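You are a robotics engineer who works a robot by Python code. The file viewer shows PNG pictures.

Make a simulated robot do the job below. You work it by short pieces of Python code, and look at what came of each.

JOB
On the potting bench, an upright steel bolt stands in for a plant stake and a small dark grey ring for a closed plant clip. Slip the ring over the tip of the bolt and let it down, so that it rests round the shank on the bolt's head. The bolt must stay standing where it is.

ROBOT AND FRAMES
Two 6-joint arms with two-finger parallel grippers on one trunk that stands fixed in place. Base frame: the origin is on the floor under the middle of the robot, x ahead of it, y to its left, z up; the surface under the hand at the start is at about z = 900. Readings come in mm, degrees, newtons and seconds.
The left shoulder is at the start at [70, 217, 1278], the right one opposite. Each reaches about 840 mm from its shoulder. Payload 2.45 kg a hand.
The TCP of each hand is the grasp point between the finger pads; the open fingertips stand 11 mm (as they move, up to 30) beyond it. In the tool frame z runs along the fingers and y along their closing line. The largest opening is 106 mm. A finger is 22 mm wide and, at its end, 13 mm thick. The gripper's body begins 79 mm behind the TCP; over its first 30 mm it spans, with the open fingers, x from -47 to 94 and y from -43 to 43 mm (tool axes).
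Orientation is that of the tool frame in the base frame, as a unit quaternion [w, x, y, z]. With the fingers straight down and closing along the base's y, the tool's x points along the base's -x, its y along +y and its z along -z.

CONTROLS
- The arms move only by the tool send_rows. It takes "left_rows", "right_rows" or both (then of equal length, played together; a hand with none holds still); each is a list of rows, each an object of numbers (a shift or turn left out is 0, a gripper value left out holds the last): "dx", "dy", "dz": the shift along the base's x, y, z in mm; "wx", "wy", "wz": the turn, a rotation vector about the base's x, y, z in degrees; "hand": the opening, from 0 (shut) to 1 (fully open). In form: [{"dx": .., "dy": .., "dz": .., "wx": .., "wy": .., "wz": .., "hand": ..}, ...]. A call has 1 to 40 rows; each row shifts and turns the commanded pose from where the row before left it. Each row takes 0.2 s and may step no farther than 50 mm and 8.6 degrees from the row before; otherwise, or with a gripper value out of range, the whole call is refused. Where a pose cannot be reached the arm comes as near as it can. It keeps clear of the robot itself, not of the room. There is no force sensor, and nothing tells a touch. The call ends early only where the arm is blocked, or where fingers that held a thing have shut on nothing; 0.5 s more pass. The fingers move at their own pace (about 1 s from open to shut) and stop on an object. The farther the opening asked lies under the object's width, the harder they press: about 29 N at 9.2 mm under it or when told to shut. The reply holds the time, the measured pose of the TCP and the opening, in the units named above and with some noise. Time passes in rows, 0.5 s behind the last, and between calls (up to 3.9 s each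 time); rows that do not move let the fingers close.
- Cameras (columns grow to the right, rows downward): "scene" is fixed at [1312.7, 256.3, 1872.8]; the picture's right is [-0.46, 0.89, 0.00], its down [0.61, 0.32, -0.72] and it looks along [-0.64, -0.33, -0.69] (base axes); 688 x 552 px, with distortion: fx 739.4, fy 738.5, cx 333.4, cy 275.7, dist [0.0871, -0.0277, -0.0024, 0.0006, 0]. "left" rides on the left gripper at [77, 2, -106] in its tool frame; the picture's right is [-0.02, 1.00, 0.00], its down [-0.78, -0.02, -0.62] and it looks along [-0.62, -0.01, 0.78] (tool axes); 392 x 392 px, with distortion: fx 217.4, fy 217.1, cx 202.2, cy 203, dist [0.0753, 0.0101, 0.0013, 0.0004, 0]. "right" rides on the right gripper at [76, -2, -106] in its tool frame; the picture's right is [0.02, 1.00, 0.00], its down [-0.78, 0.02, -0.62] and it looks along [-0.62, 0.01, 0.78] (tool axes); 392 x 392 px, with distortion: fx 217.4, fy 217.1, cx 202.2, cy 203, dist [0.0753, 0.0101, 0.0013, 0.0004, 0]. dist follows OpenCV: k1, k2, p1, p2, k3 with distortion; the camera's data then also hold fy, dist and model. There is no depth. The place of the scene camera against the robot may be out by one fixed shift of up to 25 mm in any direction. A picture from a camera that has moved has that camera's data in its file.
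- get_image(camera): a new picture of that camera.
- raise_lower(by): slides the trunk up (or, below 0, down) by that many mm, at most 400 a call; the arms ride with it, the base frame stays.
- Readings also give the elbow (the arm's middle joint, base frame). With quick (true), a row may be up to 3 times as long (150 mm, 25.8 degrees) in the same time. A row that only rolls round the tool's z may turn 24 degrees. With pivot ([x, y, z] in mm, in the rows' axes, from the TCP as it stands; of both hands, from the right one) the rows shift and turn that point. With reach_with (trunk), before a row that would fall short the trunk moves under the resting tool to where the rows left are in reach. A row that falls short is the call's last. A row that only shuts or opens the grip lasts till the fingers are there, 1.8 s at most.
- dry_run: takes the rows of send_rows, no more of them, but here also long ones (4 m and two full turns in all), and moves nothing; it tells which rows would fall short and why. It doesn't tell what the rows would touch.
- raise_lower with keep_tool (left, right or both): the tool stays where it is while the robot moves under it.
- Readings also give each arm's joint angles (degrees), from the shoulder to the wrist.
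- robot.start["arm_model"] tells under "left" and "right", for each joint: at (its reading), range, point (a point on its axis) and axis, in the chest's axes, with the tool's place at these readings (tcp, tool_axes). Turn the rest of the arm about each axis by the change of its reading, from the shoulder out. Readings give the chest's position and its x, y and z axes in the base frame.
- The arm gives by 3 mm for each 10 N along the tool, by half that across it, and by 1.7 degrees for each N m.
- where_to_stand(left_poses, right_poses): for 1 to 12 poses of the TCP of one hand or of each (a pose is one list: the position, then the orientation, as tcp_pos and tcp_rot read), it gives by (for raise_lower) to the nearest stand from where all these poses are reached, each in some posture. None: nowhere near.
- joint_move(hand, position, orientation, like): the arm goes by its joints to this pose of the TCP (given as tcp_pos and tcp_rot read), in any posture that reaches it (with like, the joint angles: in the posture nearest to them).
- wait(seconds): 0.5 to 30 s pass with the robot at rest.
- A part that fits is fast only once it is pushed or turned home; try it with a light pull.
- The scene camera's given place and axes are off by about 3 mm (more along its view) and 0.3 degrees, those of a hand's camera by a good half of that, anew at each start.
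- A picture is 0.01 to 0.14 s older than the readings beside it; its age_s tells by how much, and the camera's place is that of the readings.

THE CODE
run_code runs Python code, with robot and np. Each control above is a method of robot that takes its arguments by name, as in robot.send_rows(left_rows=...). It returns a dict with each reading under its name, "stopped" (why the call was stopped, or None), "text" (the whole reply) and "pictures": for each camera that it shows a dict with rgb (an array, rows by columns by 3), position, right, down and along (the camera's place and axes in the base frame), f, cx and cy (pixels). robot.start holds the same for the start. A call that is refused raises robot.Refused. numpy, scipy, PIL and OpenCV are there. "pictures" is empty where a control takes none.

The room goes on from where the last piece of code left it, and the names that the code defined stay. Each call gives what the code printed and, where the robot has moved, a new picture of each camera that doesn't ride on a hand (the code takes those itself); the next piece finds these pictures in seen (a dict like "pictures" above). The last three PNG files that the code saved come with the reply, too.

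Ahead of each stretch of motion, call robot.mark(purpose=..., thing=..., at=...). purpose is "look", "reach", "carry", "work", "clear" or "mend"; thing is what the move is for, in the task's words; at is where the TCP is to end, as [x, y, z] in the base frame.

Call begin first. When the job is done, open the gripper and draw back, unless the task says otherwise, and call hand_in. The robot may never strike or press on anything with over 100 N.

Request:
begin()

```text
The code runs in /workdir/runs/start0.
t: 0.0
left_tcp_pos: [640.4, 215.0, 927.7]
left_tcp_rot: [-0.001, 0.001, 1.0, 0.001]
left_finger_gap: 105.7
left_joint angles: [49.7, 0.0, 0.0, 52.3, 0.0, -101.9, -0.1]
left_elbow: [317.1, 216.1, 1108.2]
right_tcp_pos: [400.0, -465.3, 1190.7]
right_tcp_rot: [-0.001, 0.0, 1.0, 0.0]
right_finger_gap: 105.8
right_joint angles: [15.7, 98.8, 0.0, 103.6, 102.2, -103.1, 13.8]
right_elbow: [82.9, -511.9, 1328.1]
trunk travel left (down, up): [-750.0, 190.0]
chest position: [4.5, -2.8, 1277.6]
chest axes: [[1.0, 0.0, -0.0031], [0.0, 1.0, 0.0013], [0.0031, -0.0013, 1.0]]
at 0 s; pictures: scene
```

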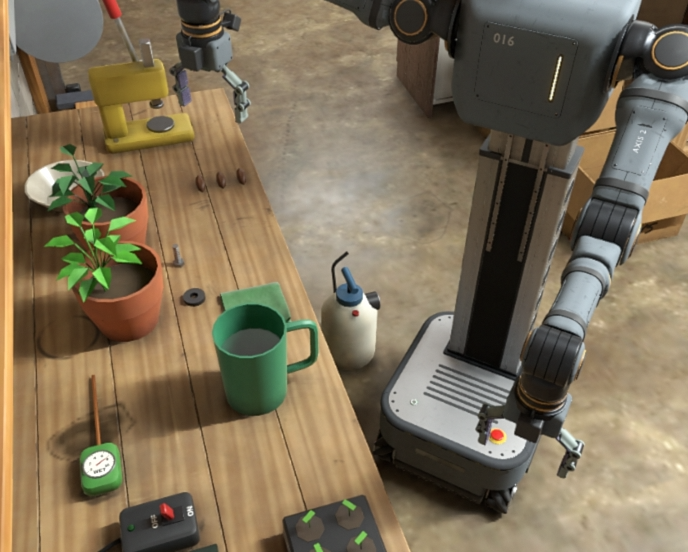

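```python
import cv2, json
from PIL import Image
print(robot.start.keys())
print(json.dumps(robot.start['arm_model'],default=str))
P={}
for c in ['scene','right','left']:
    r=robot.get_image(camera=c)
    P[c]=r['pictures'][c]
    print(c,{k:v for k,v in P[c].items() if k!='rgb'})
print(r['text'])
im=P['scene']['rgb']
Image.fromarray(im[220:330,140:250]).resize((990,990),Image.BICUBIC).save('a.png')
Image.fromarray(P['right']['rgb']).resize((980,980),Image.BICUBIC).save('b.png')
Image.fromarray(im).resize((1376,1104),Image.BICUBIC).save('c.png')
```

```text
dict_keys(['stopped', 'text', 't', 'left_tcp_pos', 'left_tcp_rot', 'left_finger_gap', 'left_joint angles', 'left_elbow', 'right_tcp_pos', 'right_tcp_rot', 'right_finger_gap', 'right_joint angles', 'right_elbow', 'trunk travel left (down, up)', 'chest position', 'chest axes', 'pictures', 'arm_model'])
{"left": {"at": [49.72, -0.01, 0.0, 52.31, -0.05, -101.92, -0.12], "range": [[-66.0, 170.0], [-23.0, 147.0], [0.0, 0.0], [2.0, 144.0], [-164.0, 164.0], [-115.0, 55.0], [-172.0, 172.0]], "point": [[66.1, 149.3, 0.5], [66.1, 218.3, 0.4], [134.4, 218.2, -57.1], [312.8, 218.0, -168.7], [419.9, 218.0, -175.8], [634.1, 218.0, -129.5], [634.4, 218.0, -184.5]], "axis": [[0.0, -1.0, 0.0013], [0.6442, 0.001, 0.7648], [0.0, 0.0, 0.0], [-0.0001, -1.0, 0.0014], [-0.9774, -0.0001, -0.2114], [0.0, -1.0, 0.0005], [-0.005, 0.0005, 1.0]], "slides": [false, false, false, false, false, false, false], "tcp": [635.2, 217.9, -346.5], "tool_axes": [[-1.0, 0.0021, -0.005], [0.0021, 1.0, -0.0005], [0.005, -0.0005, -1.0]]}, "right": {"at": [15.73, 98.81, 0.0, 103.65, 102.24, -103.12, 13.85], "range": [[-66.0, 170.0], [-23.0, 147.0], [0.0, 0.0], [2.0, 144.0], [-164.0, 164.0], [-115.0, 55.0], [-172.0, 172.0]], "point": [[66.1, -146.1, 0.8], [66.1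, -215.1, 0.9], [62.3, -303.3, 14.2], [82.0, -509.1, 53.2], [185.0, -513.4, 83.3], [392.1, -462.2, 134.0], [392.3, -462.3, 79.0]], "axis": [[0.0, -1.0, 0.0013], [-0.9617, -0.0003, -0.274], [0.0, 0.0, 0.0], [-0.2708, 0.1544, 0.9502], [0.9445, 0.2334, 0.2312], [0.2393, -0.9709, 0.0028], [0.005, -0.0017, -1.0]], "slides": [false, false, false, false, false, false, false], "tcp": [393.1, -462.6, -83.0], "tool_axes": [[-1.0, 0.0, -0.005], [0.0, 1.0, -0.0017], [0.005, -0.0017, -1.0]]}}
scene {'position': array([1312.7,  256.3, 1872.8]), 'right': array([-0.4632,  0.8863,  0.    ]), 'down': array([ 0.6146,  0.3212, -0.7205]), 'along': array([-0.6385, -0.3337, -0.6935]), 'f': 739.4, 'cx': 333.4, 'cy': 275.7, 'fy': 738.5, 'dist': array([ 0.0871, -0.0277, -0.0024,  0.0006,  0.    ]), 'model': 'radial', 'age_s': 0.073}
right {'position': array([ 325. , -466.6, 1295.7]), 'right': array([-2.210e-02,  9.998e-01,  8.000e-04]), 'down': array([0.7843, 0.0168, 0.6202]), 'along': array([ 0.6199,  0.0144, -0.7845]), 'f': 217.4, 'cx': 202.2, 'cy': 203.0, 'fy': 217.1, 'dist': array([0.0753, 0.0101, 0.0013, 0.0004, 0.    ]), 'model': 'radial', 'age_s': 0.026}
left {'position': array([ 563.7,  216.6, 1033.7]), 'right': array([2.400e-02, 9.997e-01, 6.000e-04]), 'down': array([ 0.7842, -0.0192,  0.6202]), 'along': array([ 0.62  , -0.0144, -0.7844]), 'f': 217.4, 'cx': 202.2, 'cy': 203.0, 'fy': 217.1, 'dist': array([0.0753, 0.0101, 0.0013, 0.0004, 0.    ]), 'model': 'radial', 'age_s': 0.031}
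taken
at 0 s; pictures: a.png, b.png, c.png
```

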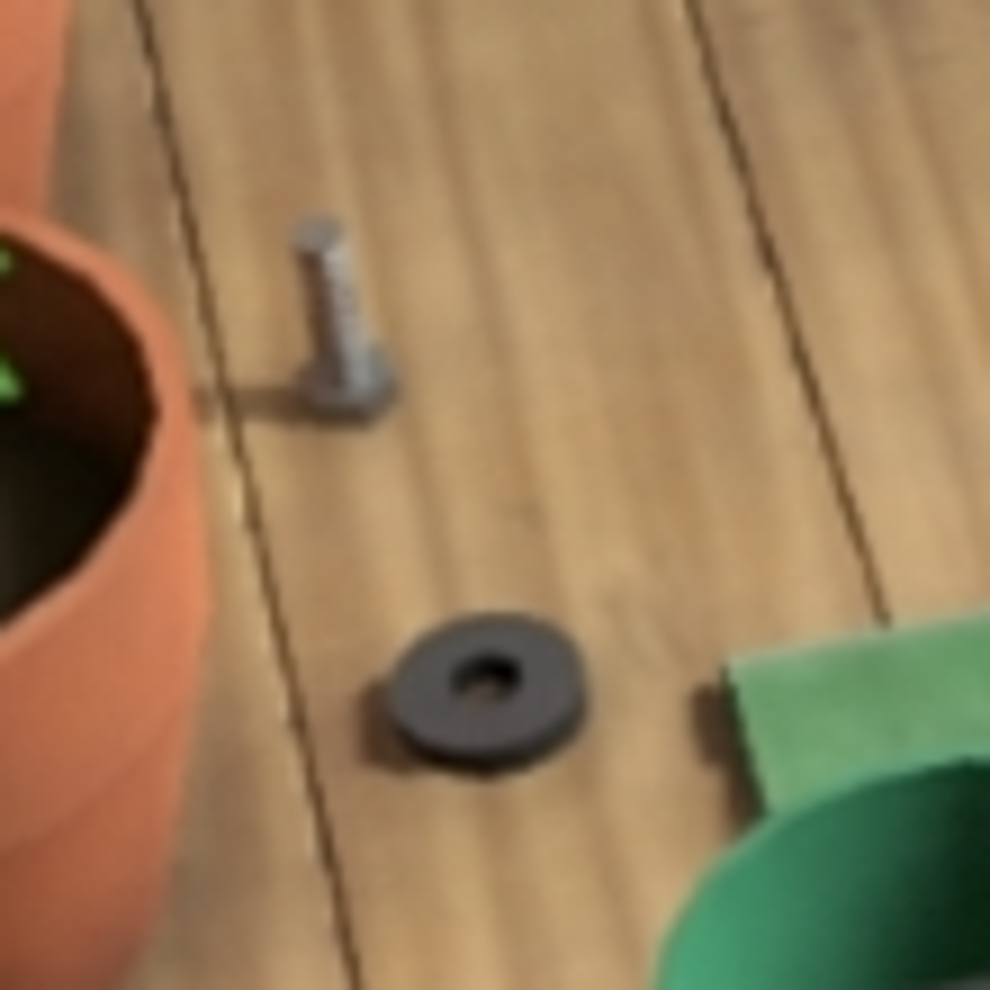

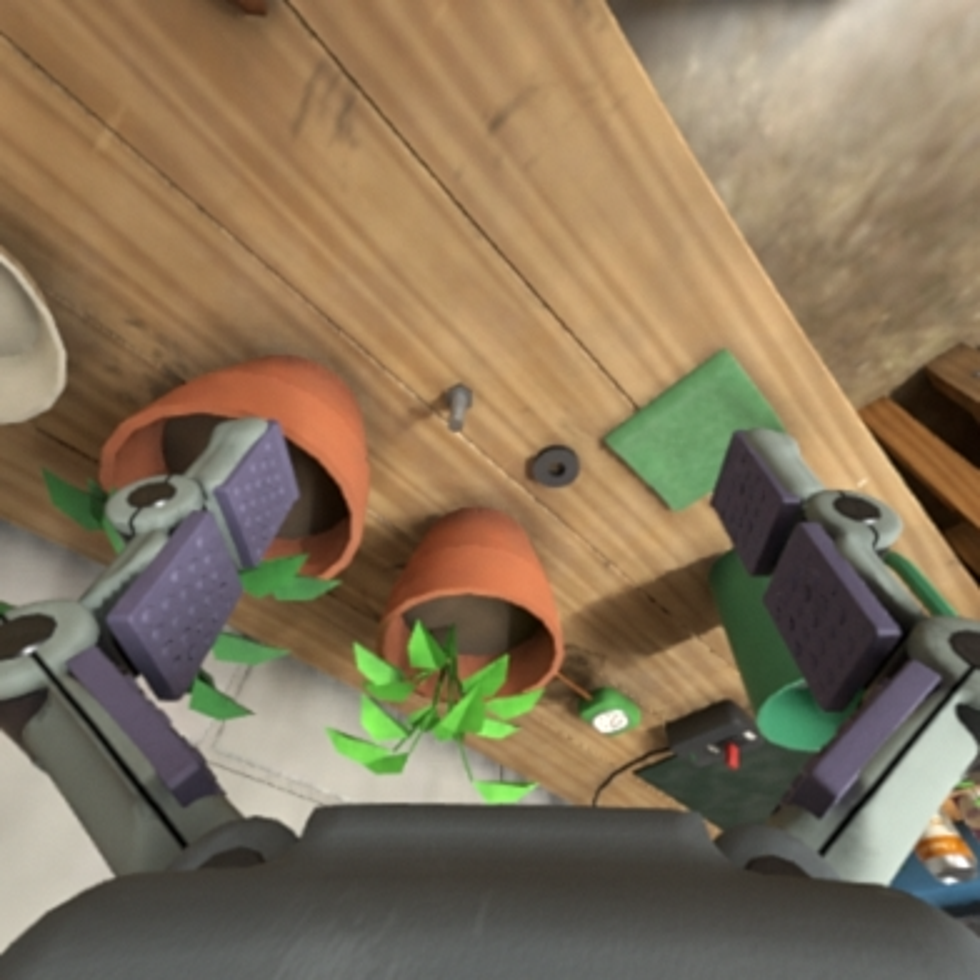

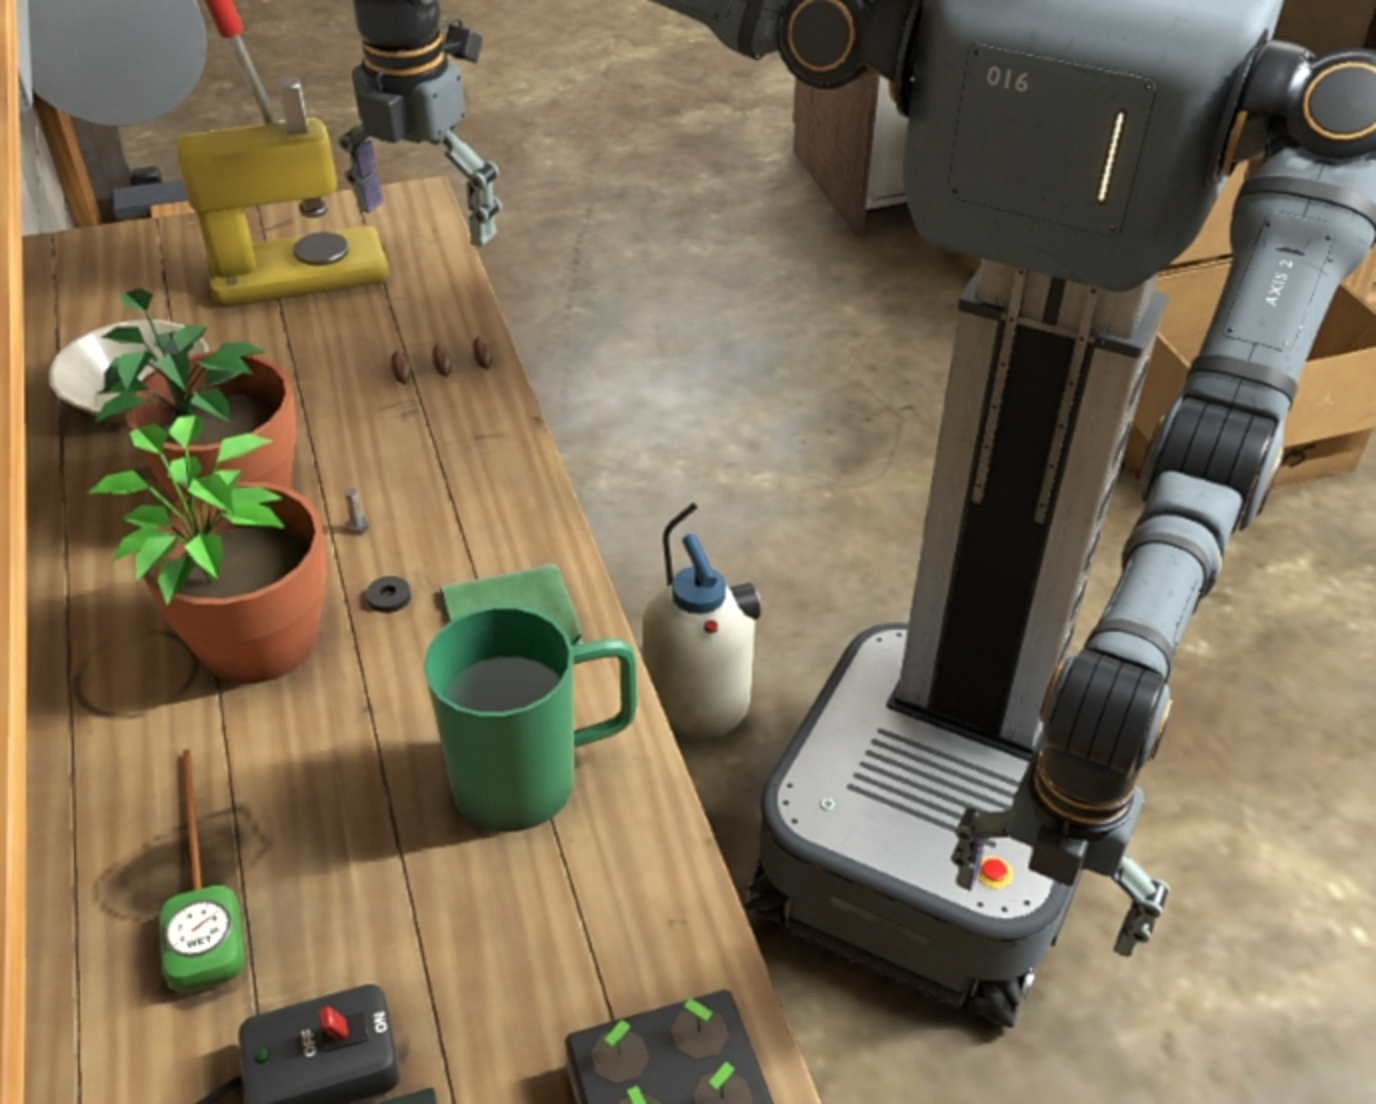

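```python
from scipy.spatial.transform import Rotation as Rot
from scipy.optimize import least_squares
def Kof(p): return np.array([[p['f'],0,p['cx']],[0,p['fy'],p['cy']],[0,0,1]])
def Rof(p): return np.array([p['right'],p['down'],p['along']])
def ray(p,uv):
    n=cv2.undistortPoints(np.array([[uv]],float),Kof(p),np.array(p['dist'],float))[0,0]
    d=Rof(p).T@np.array([n[0],n[1],1]); return np.array(p['position'],float),d/np.linalg.norm(d)
def proj(p,X):
    X=np.atleast_2d(np.array(X,float)); c=(X-p['position'])@Rof(p).T
    return cv2.projectPoints(c,np.zeros(3),np.zeros(3),Kof(p),np.array(p['dist'],float))[0][:,0]
def onz(p,uv,z):
    o,d=ray(p,uv); return o+d*(z-o[2])/d[2]
def tri(obs):
    A=np.zeros((3,3));b=np.zeros(3);rs=[ray(p,uv) for p,uv in obs]
    for o,d in rs:
        M=np.eye(3)-np.outer(d,d);A+=M;b+=M@o
    X=np.linalg.solve(A,b)
    return X,[np.linalg.norm(np.cross(X-o,d)) for o,d in rs]
def crop(im,x0,y0,w,h,s,name):
    Image.fromarray(im[y0:y0+h,x0:x0+w]).resize((w*s,h*s),Image.BICUBIC).save(name)
def avg(cam,n=8):
    ps=[robot.get_image(camera=cam)['pictures'][cam] for _ in range(n)]
    p=dict(ps[0]); p['f32']=np.mean([q['rgb'].astype(np.float32) for q in ps],0); p['rgb']=p['f32'].round().astype(np.uint8)
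    for k in ['position','right','down','along']: p[k]=np.mean([q[k] for q in ps],0)
    return p
np.set_printoptions(precision=2,suppress=True)
S0=avg('scene');R0=avg('right')
print(R0['position'])
print('ring',tri([(S0,(193.6,295.1)),(R0,(221.5,186.3))]))
print('head',tri([(S0,(178.2,262.3)),(R0,(183.1,158.3))]))
print('tip',tri([(S0,(174.8,245.6)),(R0,(181.9,169.5))]))
print('cloth',tri([(S0,(220.3,293.2)),(R0,(605/2.5-.5,438/2.5-.5))]))
print('cloth',tri([(S0,(278,282.3)),(R0,(725/2.5-.5,349/2.5-.5))]))
for z in (900,906):
  print(onz(S0,(193.6,295.1),z),onz(R0,(221.5,186.3),z))
crop(R0['rgb'],165,135,80,80,12,'a.png')
crop(S0['rgb'],155,235,80,80,12,'b.png')
print(robot.get_image(camera='right').keys())
```

```text
[ 325.  -466.6 1295.7]
ring (array([ 585.89, -416.32,  903.72]), [np.float64(2.8546365478403763), np.float64(2.8546365478401916)])
head (array([ 523.24, -497.25,  899.9 ]), [np.float64(2.9965688422149683), np.float64(2.9965688422148986)])
tip (array([ 523.73, -496.65,  943.63]), [np.float64(2.8587541500709563), np.float64(2.858754150070872)])
cloth (array([ 557.66, -376.84,  901.49]), [np.float64(2.619008249645584), np.float64(2.619008249645513)])
cloth (array([ 481.81, -298.27,  898.77]), [np.float64(2.472722209769383), np.float64(2.4727222097695067)])
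[ 582.18 -416.03  900.  ] [ 590.19 -418.2   900.  ]
[ 586.69 -411.89  906.  ] [ 586.16 -418.93  906.  ]
dict_keys(['stopped', 'text', 'taken', 'pictures'])
at 0 s; pictures: a.png, b.png
```

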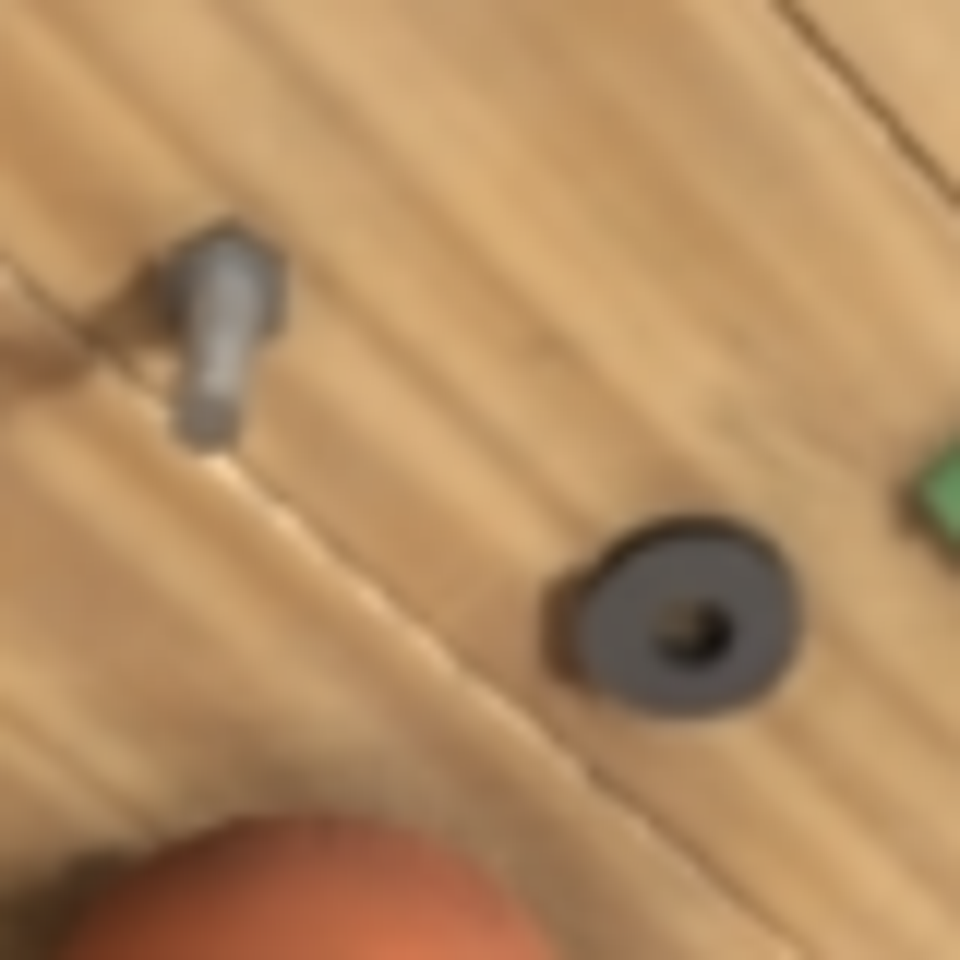

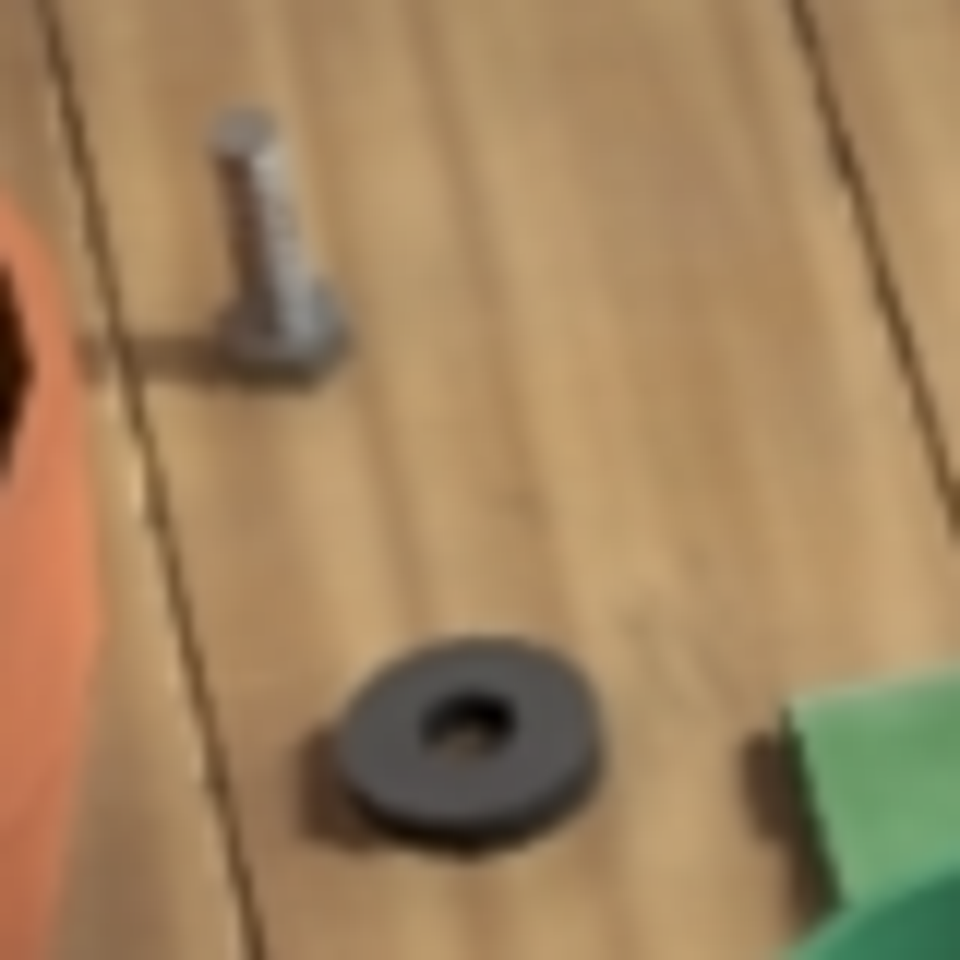

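```python
def circ(c,r,n=90):
    t=np.linspace(0,2*np.pi,n,endpoint=False); return np.c_[c[0]+r*np.cos(t),c[1]+r*np.sin(t),np.full(n,c[2])]
def fitcirc(obs,x0):
    def f(x):
        return [np.linalg.norm(onz(p,uv,x[2])[:2]-x[:2])-x[3] for p,uv in obs]
    r=least_squares(f,x0); return r.x,np.abs(r.fun).max()
s=lambda L:[(S0,(u/2-.5,v/2-.5)) for u,v in L]
h=lambda L:[(R0,(u/2.5-.5,v/2.5-.5)) for u,v in L]
print('pot1',fitcirc(s([(327,540),(310,500),(280,484),(300,583),(235,605),(180,598)])+h([(380,640),(400,600),(470,585),(540,610),(563,655),(530,690)]),[650,-480,1010,75]))
print('pot2',fitcirc(s([(293,395),(280,365),(250,350),(270,432),(220,450)])+h([(100,470),(130,425),(200,405),(290,420),(355,490),(350,560)]),[520,-620,1010,75]))
print('mug',fitcirc(s([(426,665),(450,622),(505,608),(560,625),(575,655),(550,698),(495,714),(445,698)])+h([(757,720),(775,690),(800,750),(770,742)]),[720,-270,1050,55]))
for nm,a,b in [('leaf',(283,525),(418,620)),('leaf',(272,440),(355,643)),('leaf',(197,416),(326,729)),('leaf',(216,578),(545,688)),('dleaf',(230,421),(342,581))]:
    print(nm,tri(s([a])+h([b])))
print('edge',onz(S0,(225,90),897),onz(S0,(409,550),897))
for a in (0,20,30,43):
    q=(Rot.from_euler('z',a,degrees=True)*Rot.from_quat([0,1,0,0])).as_quat()[[3,0,1,2]].tolist()
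    print(a,robot.where_to_stand(right_poses=[[586,-418,925]+q,[586,-418,1000]+q,[523,-498,990]+q,[523,-498,930]+q])['text'])
```

```text
pot1 (array([ 684.59, -483.14, 1020.51,   75.11]), np.float64(8.534847561600586))
pot2 (array([ 545.58, -626.13, 1021.11,   77.09]), np.float64(6.288853259832976))
mug (array([ 714.85, -200.09, 1049.26,   56.3 ]), np.float64(4.547255408935506))
leaf (array([ 638.15, -501.1 , 1011.38]), [np.float64(29.763603093967617), np.float64(29.763603093967596)])
leaf (array([ 595.01, -530.71, 1066.17]), [np.float64(28.46034460814884), np.float64(28.460344608148635)])
leaf (array([ 634.41, -554.53, 1105.28]), [np.float64(17.714482379745704), np.float64(17.714482379745746)])
leaf (array([ 732.78, -436.62, 1033.97]), [np.float64(13.72039950444383), np.float64(13.720399504443511)])
dleaf (array([ 581.68, -564.35, 1046.1 ]), [np.float64(3.0416580103328235), np.float64(3.0416580103330255)])
edge [ -62.55 -774.13  897.  ] [845.26 128.13 897.  ]
0 by: 0.0
20 by: 0.0
30 by: 0.0
43 by: 0.0
at 0 s; pictures: scene
```

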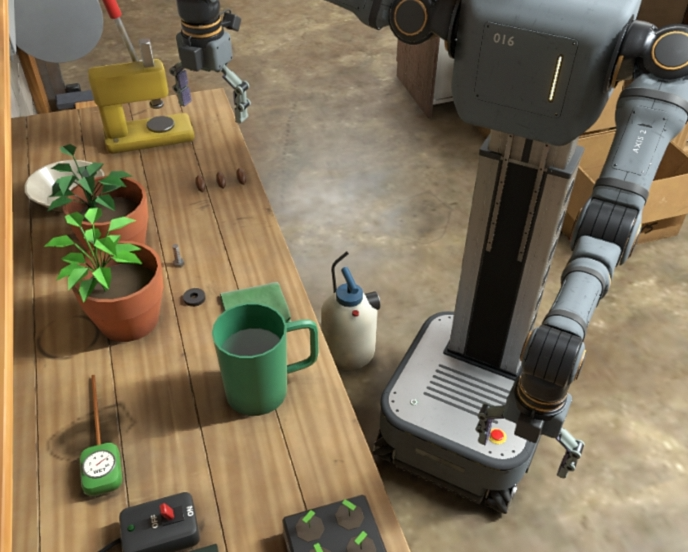

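```python
def show(p,x0,y0,w,h,s,name,curves=[],gamma=1,grid=0):
    im=p['f32'][y0:y0+h,x0:x0+w]
    im=(255*(np.clip(im,0,255)/255)**gamma)
    im=np.clip(cv2.resize(im,(w*s,h*s),interpolation=cv2.INTER_CUBIC),0,255).astype(np.uint8).copy()
    cols=[(0,255,255),(255,255,0),(255,0,255),(0,255,0),(255,0,0),(0,0,255)]
    for i,C in enumerate(curves):
        for u,v in proj(p,C):
            if abs(u)<2000 and abs(v)<2000: cv2.circle(im,(int(round((u-x0+.5)*s-.5)),int(round((v-y0+.5)*s-.5))),1,cols[i%6],-1)
    Image.fromarray(im).save(name)
cs=[circ([684.6,-483.1,1020.5],75),circ([545.6,-626,1021],77)]
show(S0,35,135,180,215,5,'a.png',cs)
show(R0,30,130,210,200,5,'b.png',cs)
show(S0,450,350,150,140,7,'c.png',[[robot.start['left_tcp_pos']]])
```

```text
at 0 s; pictures: a.png, b.png, c.png
```

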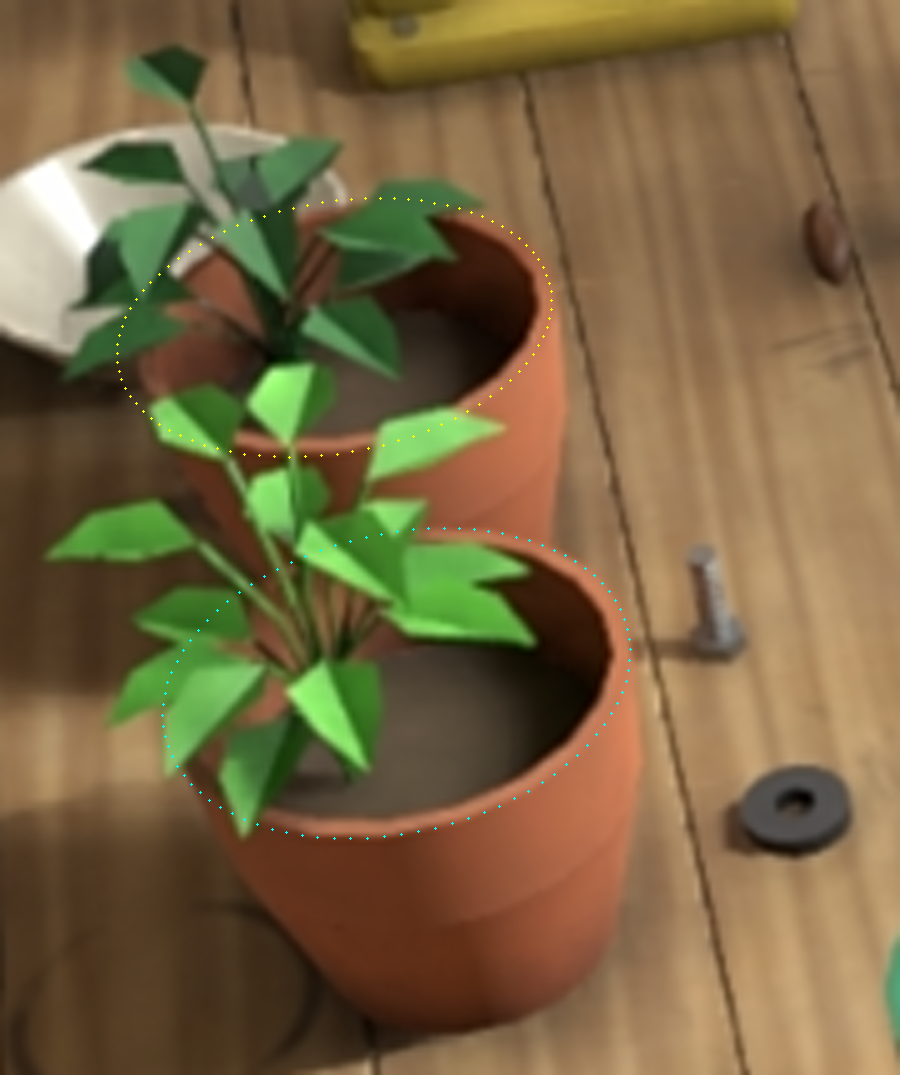

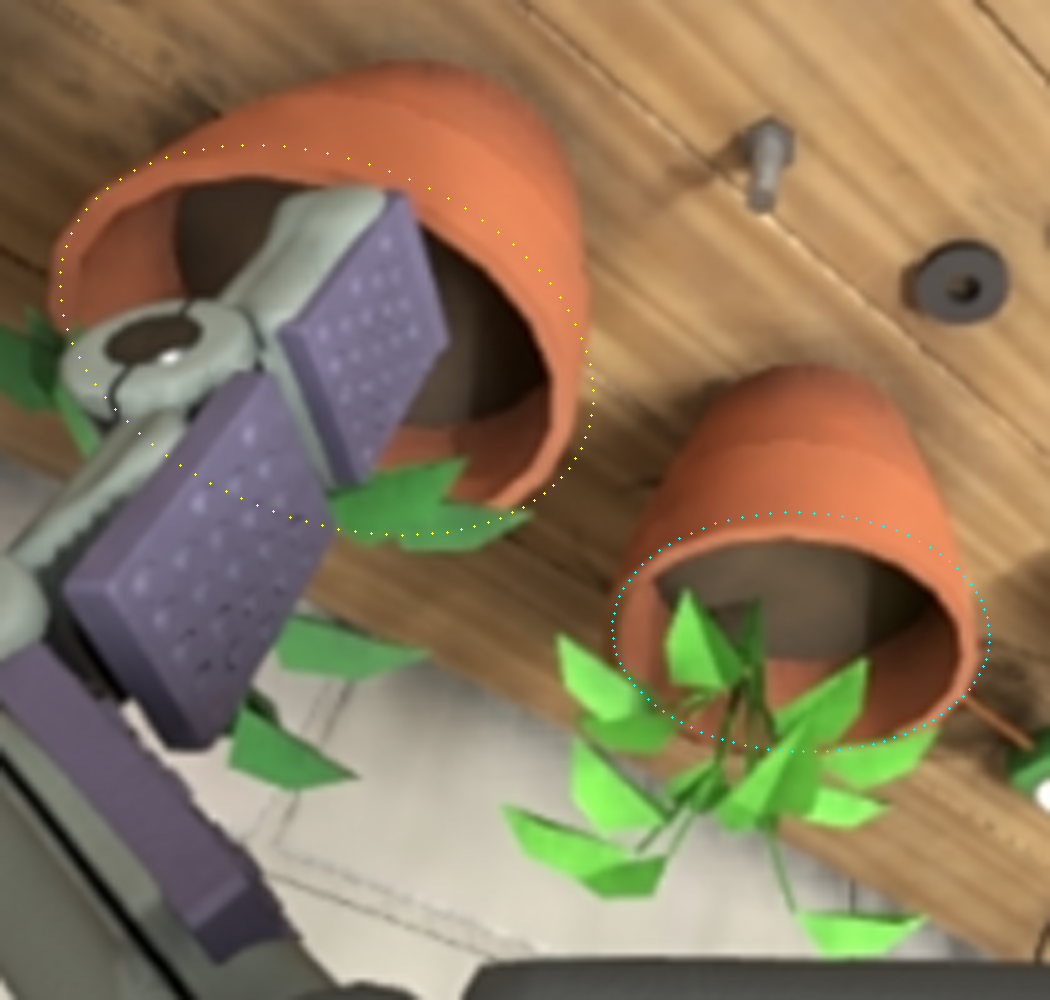

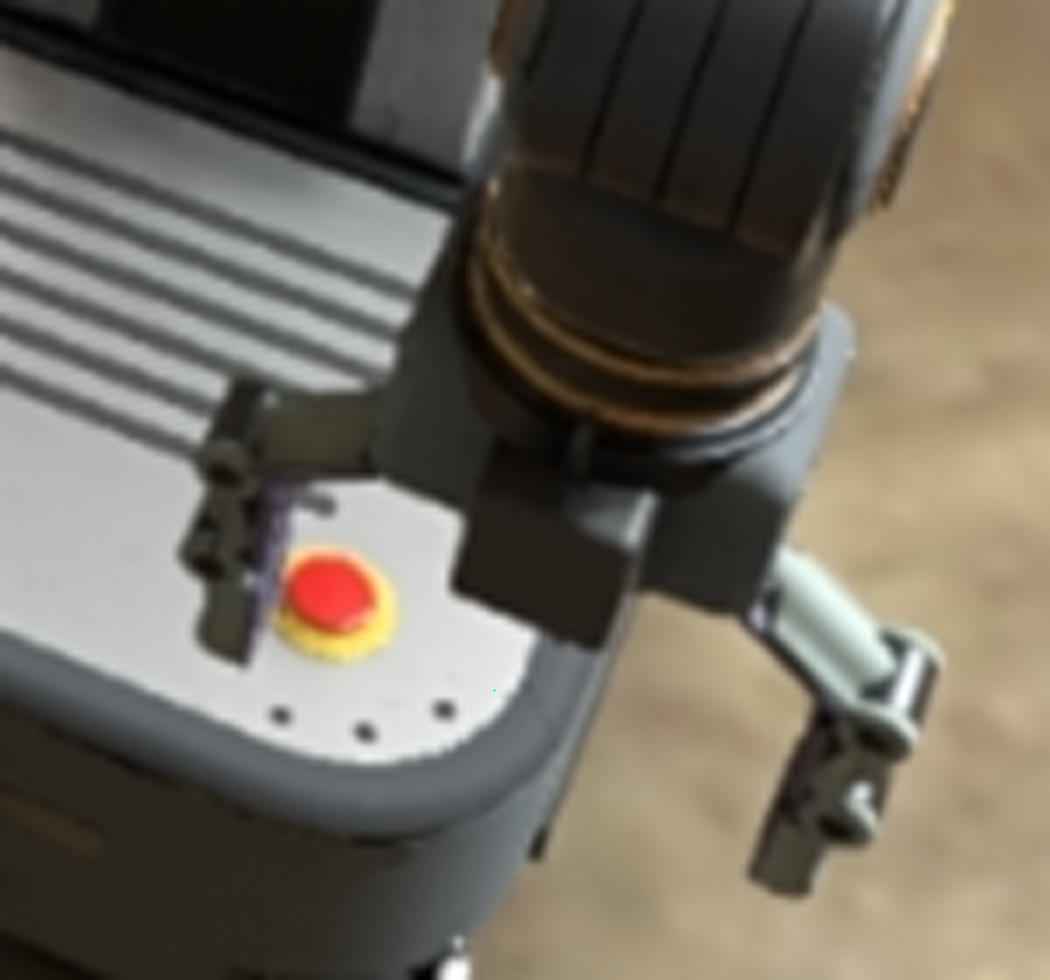

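```python
shift=np.array([4.,-4.,0])
S1=dict(S0); S1['position']=S0['position']+shift
sl=[(503,428),(530,571),(536,647),(427,502),(403,603),(370,770),(330,368),(290,445),(243,833),(400,377),(458,258),(486,204),(342,142)]
hl=[(687,590),(560,635),(760,597),(866,659),(810,717),(938,729),(890,808),(573,740),(503,807),(928,914),(468,459),(534,516),(430,654),(358,775)]
for a in sl:
    for b in hl:
        X,e=tri([(S1,(35+a[0]/5-.5,135+a[1]/5-.5)),(R0,(30+b[0]/5-.5,130+b[1]/5-.5))])
        if e[0]<1.5 and X[2]>1000: print(a,b,X,round(e[0],1))
s=lambda L:[(S1,(35+u/5-.5,135+v/5-.5)) for u,v in L]
h=lambda L:[(R0,(30+u/5-.5,130+v/5-.5)) for u,v in L]
print('pot1 inner',fitcirc(s([(612,660),(600,605),(560,562),(580,730),(500,785),(400,815),(300,818)])+h([(655,575),(720,543),(800,538),(880,557),(940,600),(958,650),(940,695)]),[650,-480,1010,75]))
print('pot2 inner',fitcirc(s([(535,300),(520,255),(480,225),(520,345),(460,400),(340,437),(260,435)])+h([(180,186),(260,177),(440,230),(520,315),(552,390),(545,450),(85,250)]),[545,-626,1010,75]))
def Rq(q): return Rot.from_quat(np.array(q)[[1,2,3,0]])
def qR(R): return R.as_quat()[[3,0,1,2]]
Rdown=Rot.from_quat([0,1,0,0])
def Rgoal(yaw,tilt): return Rot.from_euler('z',yaw,degrees=True)*Rot.from_euler('y',-tilt,degrees=True)*Rdown
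print(Rgoal(-45,10).as_matrix())
p0=np.array(robot.start['right_tcp_pos']);Rs=Rq(robot.start['right_tcp_rot'])
def row(d,w=(0,0,0),hand=None):
    r=dict(dx=float(d[0]),dy=float(d[1]),dz=float(d[2]),wx=float(w[0]),wy=float(w[1]),wz=float(w[2]))
    if hand is not None:r['hand']=float(hand)
    return r
w=(Rgoal(-45,10)*Rs.inv()).as_rotvec(degrees=True)
print(robot.dry_run(right_rows=[row(np.array([560,-400,1030])-p0,w),row([24,-16,-105]),row([-10,5,70]),row([-53,-85,0]),row([0,0,-60])])['text'])
# finger tip in tool frame from hand picture
def toolcam(p,pos,R):
    q=dict(p); Ri=R.inv()
    q['position']=Ri.apply(p['position']-pos)
    for k in ['right','down','along']: q[k]=Ri.apply(p[k])
    return q
T0=toolcam(R0,p0,Rs); print(T0['position'])
def ony(p,uv,y):
    o,d=ray(p,uv); return o+d*(y-o[1])/d[1]
for uv in [(408,195),(448,345),(298,333),(358,482)]:
    print(ony(T0,(30+uv[0]/5-.5,130+uv[1]/5-.5),-52.9))
```

```text
(503, 428) (810, 717) [ 629.92 -475.96 1089.66] 1.0
(530, 571) (866, 659) [ 651.3  -457.27 1051.25] 1.2
(427, 502) (687, 590) [ 629.12 -521.26 1039.02] 1.5
(403, 603) (810, 717) [ 685.05 -479.18 1053.74] 0.7
(403, 603) (928, 914) [ 724.7  -434.32 1105.24] 0.2
(290, 445) (560, 635) [ 638.81 -565.94 1052.73] 0.5
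(400, 377) (534, 516) [ 585.49 -566.63 1045.61] 1.3
(458, 258) (534, 516) [ 553.37 -555.96 1078.38] 1.3
(486, 204) (468, 459) [ 526.52 -566.29 1082.04] 0.6
pot1 inner (array([ 688.61, -487.94, 1022.43,   68.85]), np.float64(2.064392560910278))
pot2 inner (array([ 547.21, -630.6 , 1021.29,   69.59]), np.float64(2.3382736374897917))
[[-0.7   0.71  0.12]
 [ 0.7   0.71 -0.12]
 [-0.17 -0.   -0.98]]
right hand would fall short: row 1, 2, 3, 4 (row 1: joint 2 at its end (1 is at the shoulder); short by 35.0 mm and 7.0 degrees; another posture of the arm reaches the last pose; with reach_with the robot looks for a place from which the rows are in reach)
[  75.21   -1.3  -104.85]
[  9.93 -52.9    8.44]
[-11.74 -52.9    8.  ]
[ 11.98 -52.9  -21.33]
[ -8.14 -52.9  -20.72]
at 0 s; pictures: scene
```

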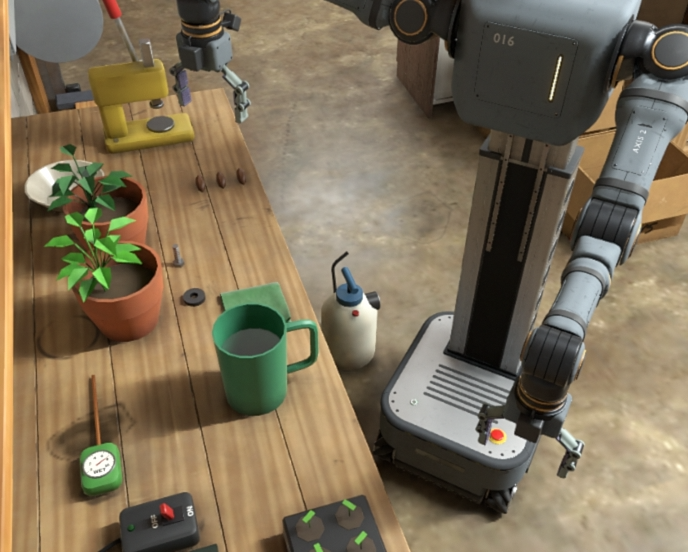

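```python
AM=robot.start['arm_model']['right']
q0=np.array(AM['at']);rng=np.array(AM['range']);pts=np.array(AM['point']);axs=np.array(AM['axis'])
CP=np.array(robot.start['chest position']);CA=np.array(robot.start['chest axes']).T
J=[0,1,3,4,5,6]
def fk(q,dz=0,all=False):
    R=np.eye(3);t=np.zeros(3);jp=[]
    for i in J:
        jp.append(CA@(R@pts[i]+t)+CP+[0,0,dz])
        Ri=Rot.from_rotvec(axs[i]/np.linalg.norm(axs[i])*np.radians(q[i]-q0[i])).as_matrix()
        t=t+R@(pts[i]-Ri@pts[i]);R=R@Ri
    p=CA@(R@np.array(AM['tcp'])+t)+CP+[0,0,dz]
    Rt=Rot.from_matrix(CA@R@np.array(AM['tool_axes']).T)
    return (p,Rt,np.array(jp)) if all else (p,Rt)
def ik(p,R,qs,dz=0):
    def f(x):
        q=np.zeros(7);q[J]=x;a,b=fk(q,dz)
        return np.r_[a-p,(b*R.inv()).as_rotvec()*300]
    r=least_squares(f,np.clip(qs[J],rng[J,0]+1e-3,rng[J,1]-1e-3),bounds=(rng[J,0],rng[J,1]),max_nfev=60)
    q=np.zeros(7);q[J]=r.x
    return q,np.linalg.norm(r.fun),np.linalg.svd(r.jac)[1][-1]*np.sign(np.linalg.det(r.jac))
print(fk(q0)[0],ik(p0,Rs,q0))
rs=np.random.RandomState(0)
def allik(p,R,dz=0,n=25):
    out=[]
    for k in range(n):
        q,e,sv=ik(np.array(p,float),R,rs.uniform(rng[:,0],rng[:,1]),dz)
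        if e<.5 and not any(np.abs(q-o[0]).max()<2 for o in out): out.append((q,round(sv,2),fk(q,dz,True)[2][2]))
    return out
for nm,p,R in [('start',p0,Rs),('pre',[560,-400,1030],Rgoal(-45,10)),('ring',[586,-418,925],Rgoal(-45,10)),('ring0',[586,-418,925],Rgoal(-45,0)),('bolt',[523,-498,980],Rgoal(-45,10)),('boltlow',[523,-498,930],Rgoal(-45,10))]:
    print(nm)
    for o in allik(p,R): print('  ',*o)
```

```text
[ 397.34 -465.29 1192.78] (array([ 12.68, 102.33,   0.  , 103.12, 104.88, -99.7 ,  13.  ]), np.float64(3.6625760085109027e-13), np.float64(0.3947029210585378))
start
   [ 12.68 102.33   0.   103.12 104.88 -99.7   13.  ] 0.39 [  85.46 -508.62 1346.48]
pre
ring
   [ 34.1   24.01   0.    71.83  14.53 -99.23  35.96] -1.77 [ 247.44 -338.97 1069.46]
ring0
   [  42.28   24.09    0.     58.77   18.06 -103.     32.46] -1.42 [ 275.17 -339.39 1096.86]
bolt
   [  25.86   44.09    0.     83.37   35.53 -103.24   38.12] -1.41 [ 190.38 -424.96 1098.56]
   [-48.24 135.89   0.    83.37 130.58 -39.29  45.9 ] 1.06 [ 249.67 -425.02 1398.28]
   [ -48.21  135.87    0.     83.42  -49.49   39.27 -134.06] -1.06 [ 249.54 -425.11 1398.31]
boltlow
   [ 22.53  41.43   0.    79.94  33.02 -96.92  36.96] -1.51 [ 183.35 -414.79 1083.22]
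   [ -57.5   138.54    0.     80.    -43.79   32.68 -136.7 ] -0.97 [ 274.57 -414.93 1372.92]
   [-57.52 138.56   0.    79.95 136.28 -32.7   43.25] 0.97 [ 274.67 -414.85 1372.87]
at 0 s; pictures: none, as the robot has not moved
```

```python
RG=Rgoal(-46,9)
zt=RG.apply([0,0,1]);xt=RG.apply([1,0,0]);yt=RG.apply([0,1,0])
ring0=np.array([587,-418.7,901])
g0=ring0-27*zt-3*xt
for back in (60,75,90):
    pre=g0-back*zt
    print(pre,ik(pre,RG,np.array([34,24,0,72,14,-99,36.])))
pre=g0-75*zt
qpre=ik(pre,RG,np.array([34,24,0,72,14,-99,36.]))[0]
for a in np.linspace(0,1,11):
    p,R,jp=fk(q0+(qpre-q0)*a,all=True)
    print(round(a,1),p,R.apply([0,0,1]),R.apply([0,1,0]),'elbow',jp[2],'finger-',p+R.apply([0,-80,-20]))
print(robot.where_to_stand(right_poses=[list(pre)+list(qR(RG)),list(g0)+list(qR(RG)),[521,-496,990]+list(qR(RG))])['text'])
```

```text
[ 579.6  -411.04  987.4 ] (array([  37.52,   25.34,    0.  ,   77.91,   16.13, -109.44,   37.85]), np.float64(4.593276992930922e-13), np.float64(-1.7888459478923517))
[ 577.97 -409.35 1002.21] (array([  38.44,   25.58,    0.  ,   79.24,   16.35, -111.65,   38.06]), np.float64(3.3763701010027125e-13), np.float64(-1.784395273800414))
[ 576.34 -407.67 1017.03] (array([  39.48,   25.76,    0.  ,   80.43,   16.51, -113.82,   38.21]), np.float64(1.7788850531248497e-13), np.float64(-1.7758474969711977))
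0.0 [ 397.34 -465.29 1192.78] [ 0. -0. -1.] [ 0.  1. -0.] elbow [  86.66 -511.97 1329.88] finger- [ 397.3  -545.28 1212.81]
0.1 [ 416.41 -484.24 1176.64] [ 0.06 -0.01 -1.  ] [ 0.09  1.   -0.01] elbow [  96.29 -515.38 1294.48] finger- [ 408.3  -563.71 1197.08]
0.2 [ 435.28 -499.07 1158.15] [ 0.11 -0.02 -0.99] [ 0.18  0.98 -0.  ] elbow [ 108.78 -513.94 1259.85] finger- [ 419.05 -577.38 1178.25]
0.3 [ 454.05 -509.06 1137.64] [ 0.15 -0.03 -0.99] [0.27 0.96 0.01] elbow [ 123.83 -507.66 1226.75] finger- [ 429.92 -585.52 1156.91]
0.4 [ 472.76 -513.55 1115.67] [ 0.17 -0.04 -0.98] [0.35 0.94 0.02] elbow [ 141.09 -496.66 1195.88] finger- [ 441.21 -587.52 1133.9 ]
0.5 [ 491.43 -512.   1092.96] [ 0.18 -0.05 -0.98] [0.43 0.9  0.03] elbow [ 160.08 -481.12 1167.85] finger- [ 453.12 -582.95 1110.24]
0.6 [ 509.98 -504.06 1070.43] [ 0.18 -0.06 -0.98] [0.51 0.86 0.04] elbow [ 180.26 -461.27 1143.23] finger- [ 465.68 -571.6  1087.08]
0.7 [ 528.23 -489.6  1049.07] [ 0.17 -0.07 -0.98] [0.57 0.82 0.04] elbow [ 201.05 -437.46 1122.45] finger- [ 478.8  -553.51 1065.58]
0.8 [ 545.9  -468.73 1029.93] [ 0.16 -0.08 -0.98] [0.63 0.77 0.03] elbow [ 221.8  -410.07 1105.87] finger- [ 492.21 -528.98 1046.91]
0.9 [ 562.63 -441.8  1014.  ] [ 0.13 -0.1  -0.99] [0.68 0.73 0.02] elbow [ 241.87 -379.54 1093.72] finger- [ 505.53 -498.47 1032.09]
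1.0 [ 577.97 -409.35 1002.21] [ 0.11 -0.11 -0.99] [0.72 0.69 0.  ] elbow [ 260.57 -346.37 1086.1 ] finger- [ 518.25 -462.68 1021.97]
by: 0.0
at 0 s; pictures: scene
```

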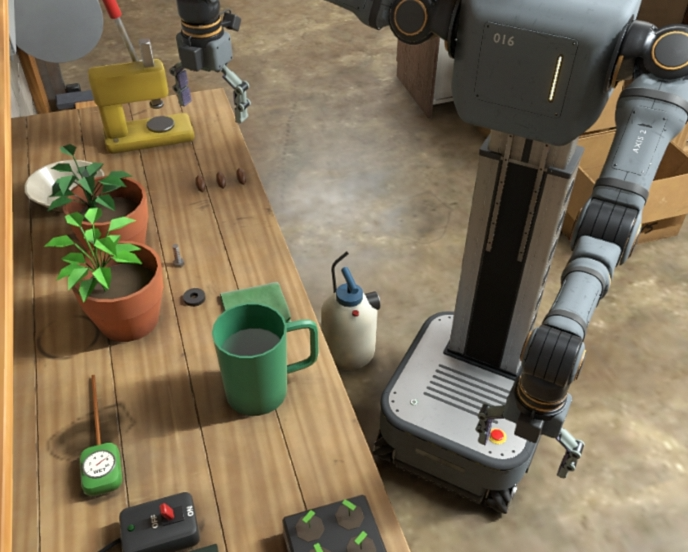

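```python
pre=np.array([566,-396,1000.])
qpre=ik(pre,RG,qpre)[0];print(qpre)
robot.mark(purpose='reach',thing='dark grey ring',at=[586,-418,927])
r=robot.joint_move(hand='right',position=pre.tolist(),orientation=qR(RG).tolist(),like=qpre.tolist())
print(r['text'])
r1=r
H1=avg('right');Sc1=avg('scene')
print({k:H1[k] for k in ['position','right','down','along']})
show(H1,0,0,392,392,3,'a.png',[circ([587,-418.7,905],20),circ([524,-499,944],5,20)])
```

```text
[  35.49   25.25    0.     84.09   16.98 -113.37   40.08]
t: 3.5
left_tcp_pos: [640.3, 215.1, 927.7]
left_tcp_rot: [-0.001, 0.001, 1.0, 0.002]
left_finger_gap: 105.7
left_joint angles: [49.6, -0.1, 0.0, 52.6, -0.2, -102.1, -0.1]
left_elbow: [318.2, 216.0, 1106.4]
right_tcp_pos: [565.6, -396.2, 999.5]
right_tcp_rot: [0.072, 0.388, 0.918, -0.03]
right_finger_gap: 105.8
right_joint angles: [35.0, 25.9, 0.0, 85.2, 18.0, -113.8, 40.4]
right_elbow: [247.5, -345.9, 1075.6]
trunk travel left (down, up): [-750.0, 190.0]
chest position: [5.3, -0.4, 1278.3]
chest axes: [[1.0, 0.0, -0.0037], [0.0, 1.0, 0.0007], [0.0037, -0.0007, 1.0]]
{'position': array([ 501.4, -330.8, 1092.9]), 'right': array([ 0.7 ,  0.71, -0.  ]), 'down': array([ 0.48, -0.48,  0.74]), 'along': array([ 0.52, -0.52, -0.68])}
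at 4 s; pictures: scene, a.png
```

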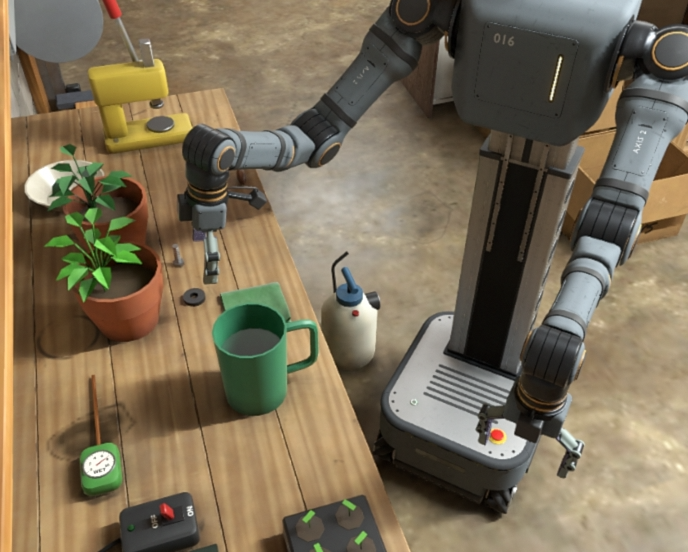

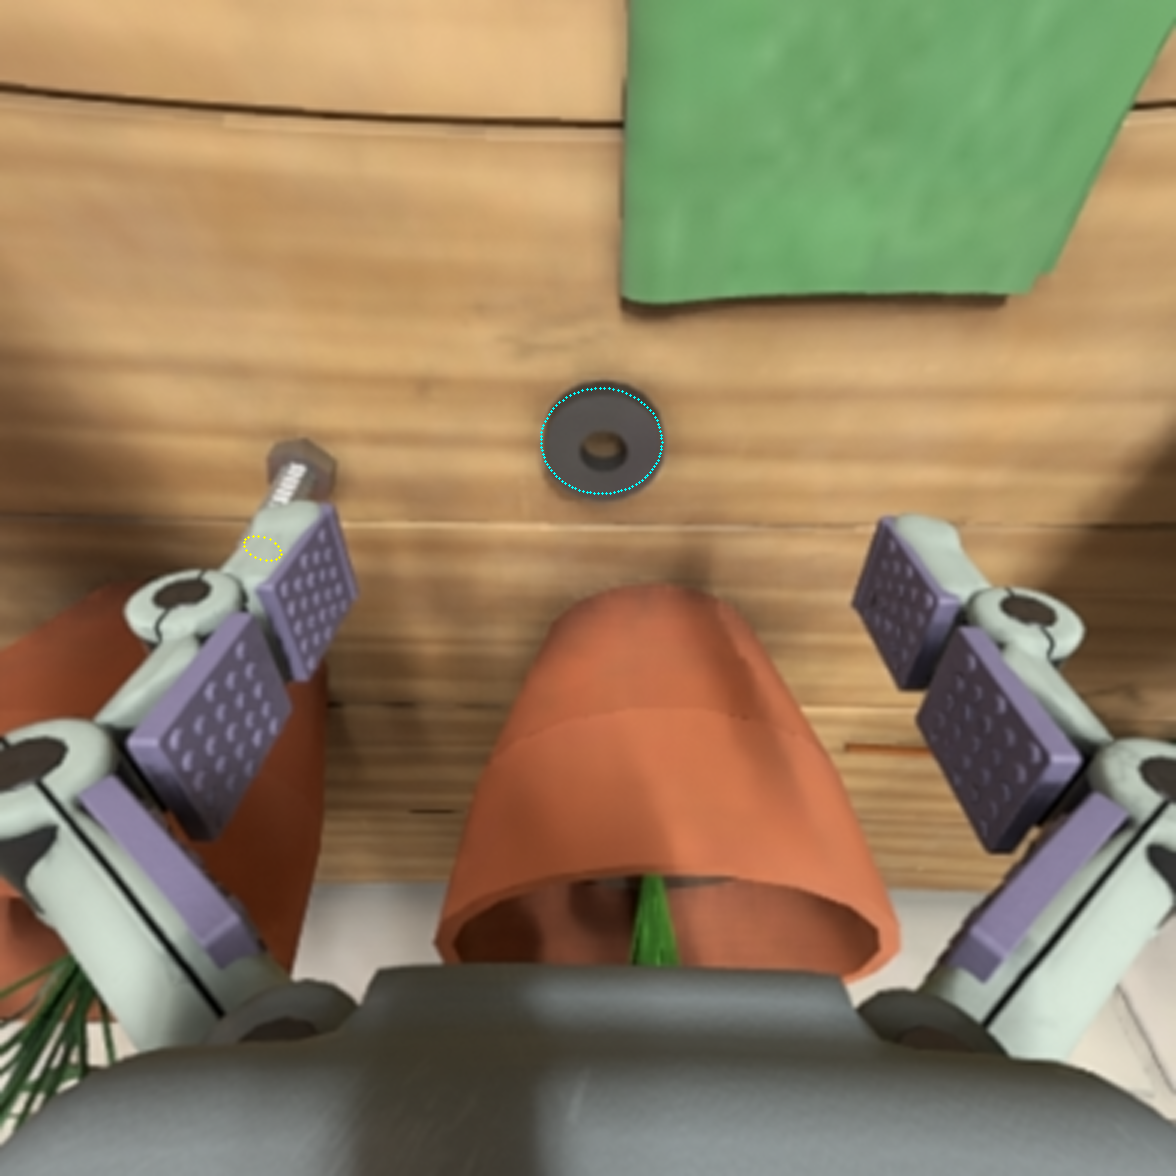

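```python
from scipy.ndimage import gaussian_filter
from scipy.spatial import ConvexHull
SS=3
def sdpoly(P,U,V):
    h=ConvexHull(P); e=h.equations
    return (U[...,None]*e[:,0]+V[...,None]*e[:,1]+e[:,2]).max(-1)
def cov(P,U,V): return np.clip(.5-sdpoly(P,U,V)*SS,0,1)
def gridof(box):
    x0,y0,w,h=box
    return np.meshgrid(x0-.5+(np.arange(w*SS)+.5)/SS,y0-.5+(np.arange(h*SS)+.5)/SS)
def down(m,sig):
    m=gaussian_filter(m,abs(sig)*SS,mode='nearest'); return m.reshape(m.shape[0]//SS,SS,-1,SS).mean((1,3))
def circ3(c,r,n=(0,0,1),N=40):
    n=np.array(n,float);n/=np.linalg.norm(n);a=np.cross(n,[0,1,0]);a/=np.linalg.norm(a);b=np.cross(n,a)
    t=np.linspace(0,2*np.pi,N,endpoint=False); return np.array(c)+r*(np.cos(t)[:,None]*a+np.sin(t)[:,None]*b)
def ringlayers(p,U,V,c,ro,ri,th,n=(0,0,1)):
    n=np.array(n,float);n/=np.linalg.norm(n);c=np.array(c);cb=c-th*n
    To,Ti,Bo,Bi=[proj(p,circ3(a,b,n)) for a,b in [(c,ro),(c,ri),(cb,ro),(cb,ri)]]
    sil=cov(np.r_[To,Bo],U,V);to=cov(To,U,V);ti=cov(Ti,U,V);thru=np.minimum(ti,cov(Bi,U,V))
    return [1-sil,to-ti,sil-to,ti-thru,thru]
def resid(p,box,layers,U,V,sig,W=None,orders=None,ret=False):
    x0,y0,w,h=box
    u=(U-x0)/w-.5;v=(V-y0)/h-.5
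    cols=[]
    for L,o in zip(layers,orders):
        bs=[1]+([u,v] if o>=1 else [])+([u*u,u*v,v*v] if o>=2 else [])
        cols+=[down(L*b,sig).ravel() for b in bs]
    A=np.array(cols).T;I=p['f32'][y0:y0+h,x0:x0+w].reshape(-1,3)
    Wv=np.ones(len(I)) if W is None else W.ravel()
    Aw=A*Wv[:,None]
    co=np.linalg.solve(Aw.T@Aw+1e-4*np.eye(A.shape[1]),Aw.T@(I*Wv[:,None]))
    if ret: return (A@co).reshape(h,w,3)
    return ((A@co-I)*Wv[:,None]).ravel()
def boxof(p,X,m=4):
    P=proj(p,X);a=np.floor(P.min(0)-m).astype(int);b=np.ceil(P.max(0)+m).astype(int)
    return (a[0],a[1],b[0]-a[0]+1,b[1]-a[1]+1)
def fitring(p,c,ro=20,ri=7.5,th=7):
    box=boxof(p,np.r_[circ3(c,ro),circ3(np.array(c)-[0,0,th],ro)]);U,V=gridof(box)
    f=lambda x:resid(p,box,ringlayers(p,U,V,[c[0]+x[0],c[1]+x[1],c[2]],*x[2:5]),U,V,x[5],orders=[2,1,1,1,0])
    r=least_squares(f,[0.1,0.1,ro,ri,th,.7],loss='soft_l1',f_scale=6,max_nfev=30)
    x=r.x;return np.array([c[0]+x[0],c[1]+x[1],c[2]]),x[2:],r.fun.std()
obs={}
for nm,p,uv in [('R0',R0,(222,186.7)),('H1',H1,(200.7,149.7)),('S',S0,(193.6,295.1))]:
    c,x,e=fitring(p,onz(p,uv,907));print(nm,c,x,e);obs[nm]=(p,proj(p,c)[0])
print(tri([obs['R0'],obs['H1']]))
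c,x,e=fitring(H1,onz(*obs['H1'],907))
show(H1,170,118,60,60,16,'a.png',[circ(c,x[0]),circ(c,x[1]),circ(c-[0,0,x[2]],x[0]),circ(c-[0,0,x[2]],x[1])],gamma=.7)
show(H1,70,135,70,100,10,'b.png')
show(H1,270,135,70,100,10,'c.png')
```

```text
R0 [ 587.16 -419.01  907.  ] [21.26  6.81  1.63  0.88] 11.345128239075182
H1 [ 588.44 -419.29  907.  ] [20.32  8.16  9.    0.63] 6.976622342722396
S [ 589.39 -410.33  907.  ] [21.62  6.32  1.15  1.14] 11.236939204336188
(array([ 587.92, -419.07,  906.77]), [np.float64(0.5880312938499688), np.float64(0.5880312938499391)])
at 4 s; pictures: a.png, b.png, c.png
```

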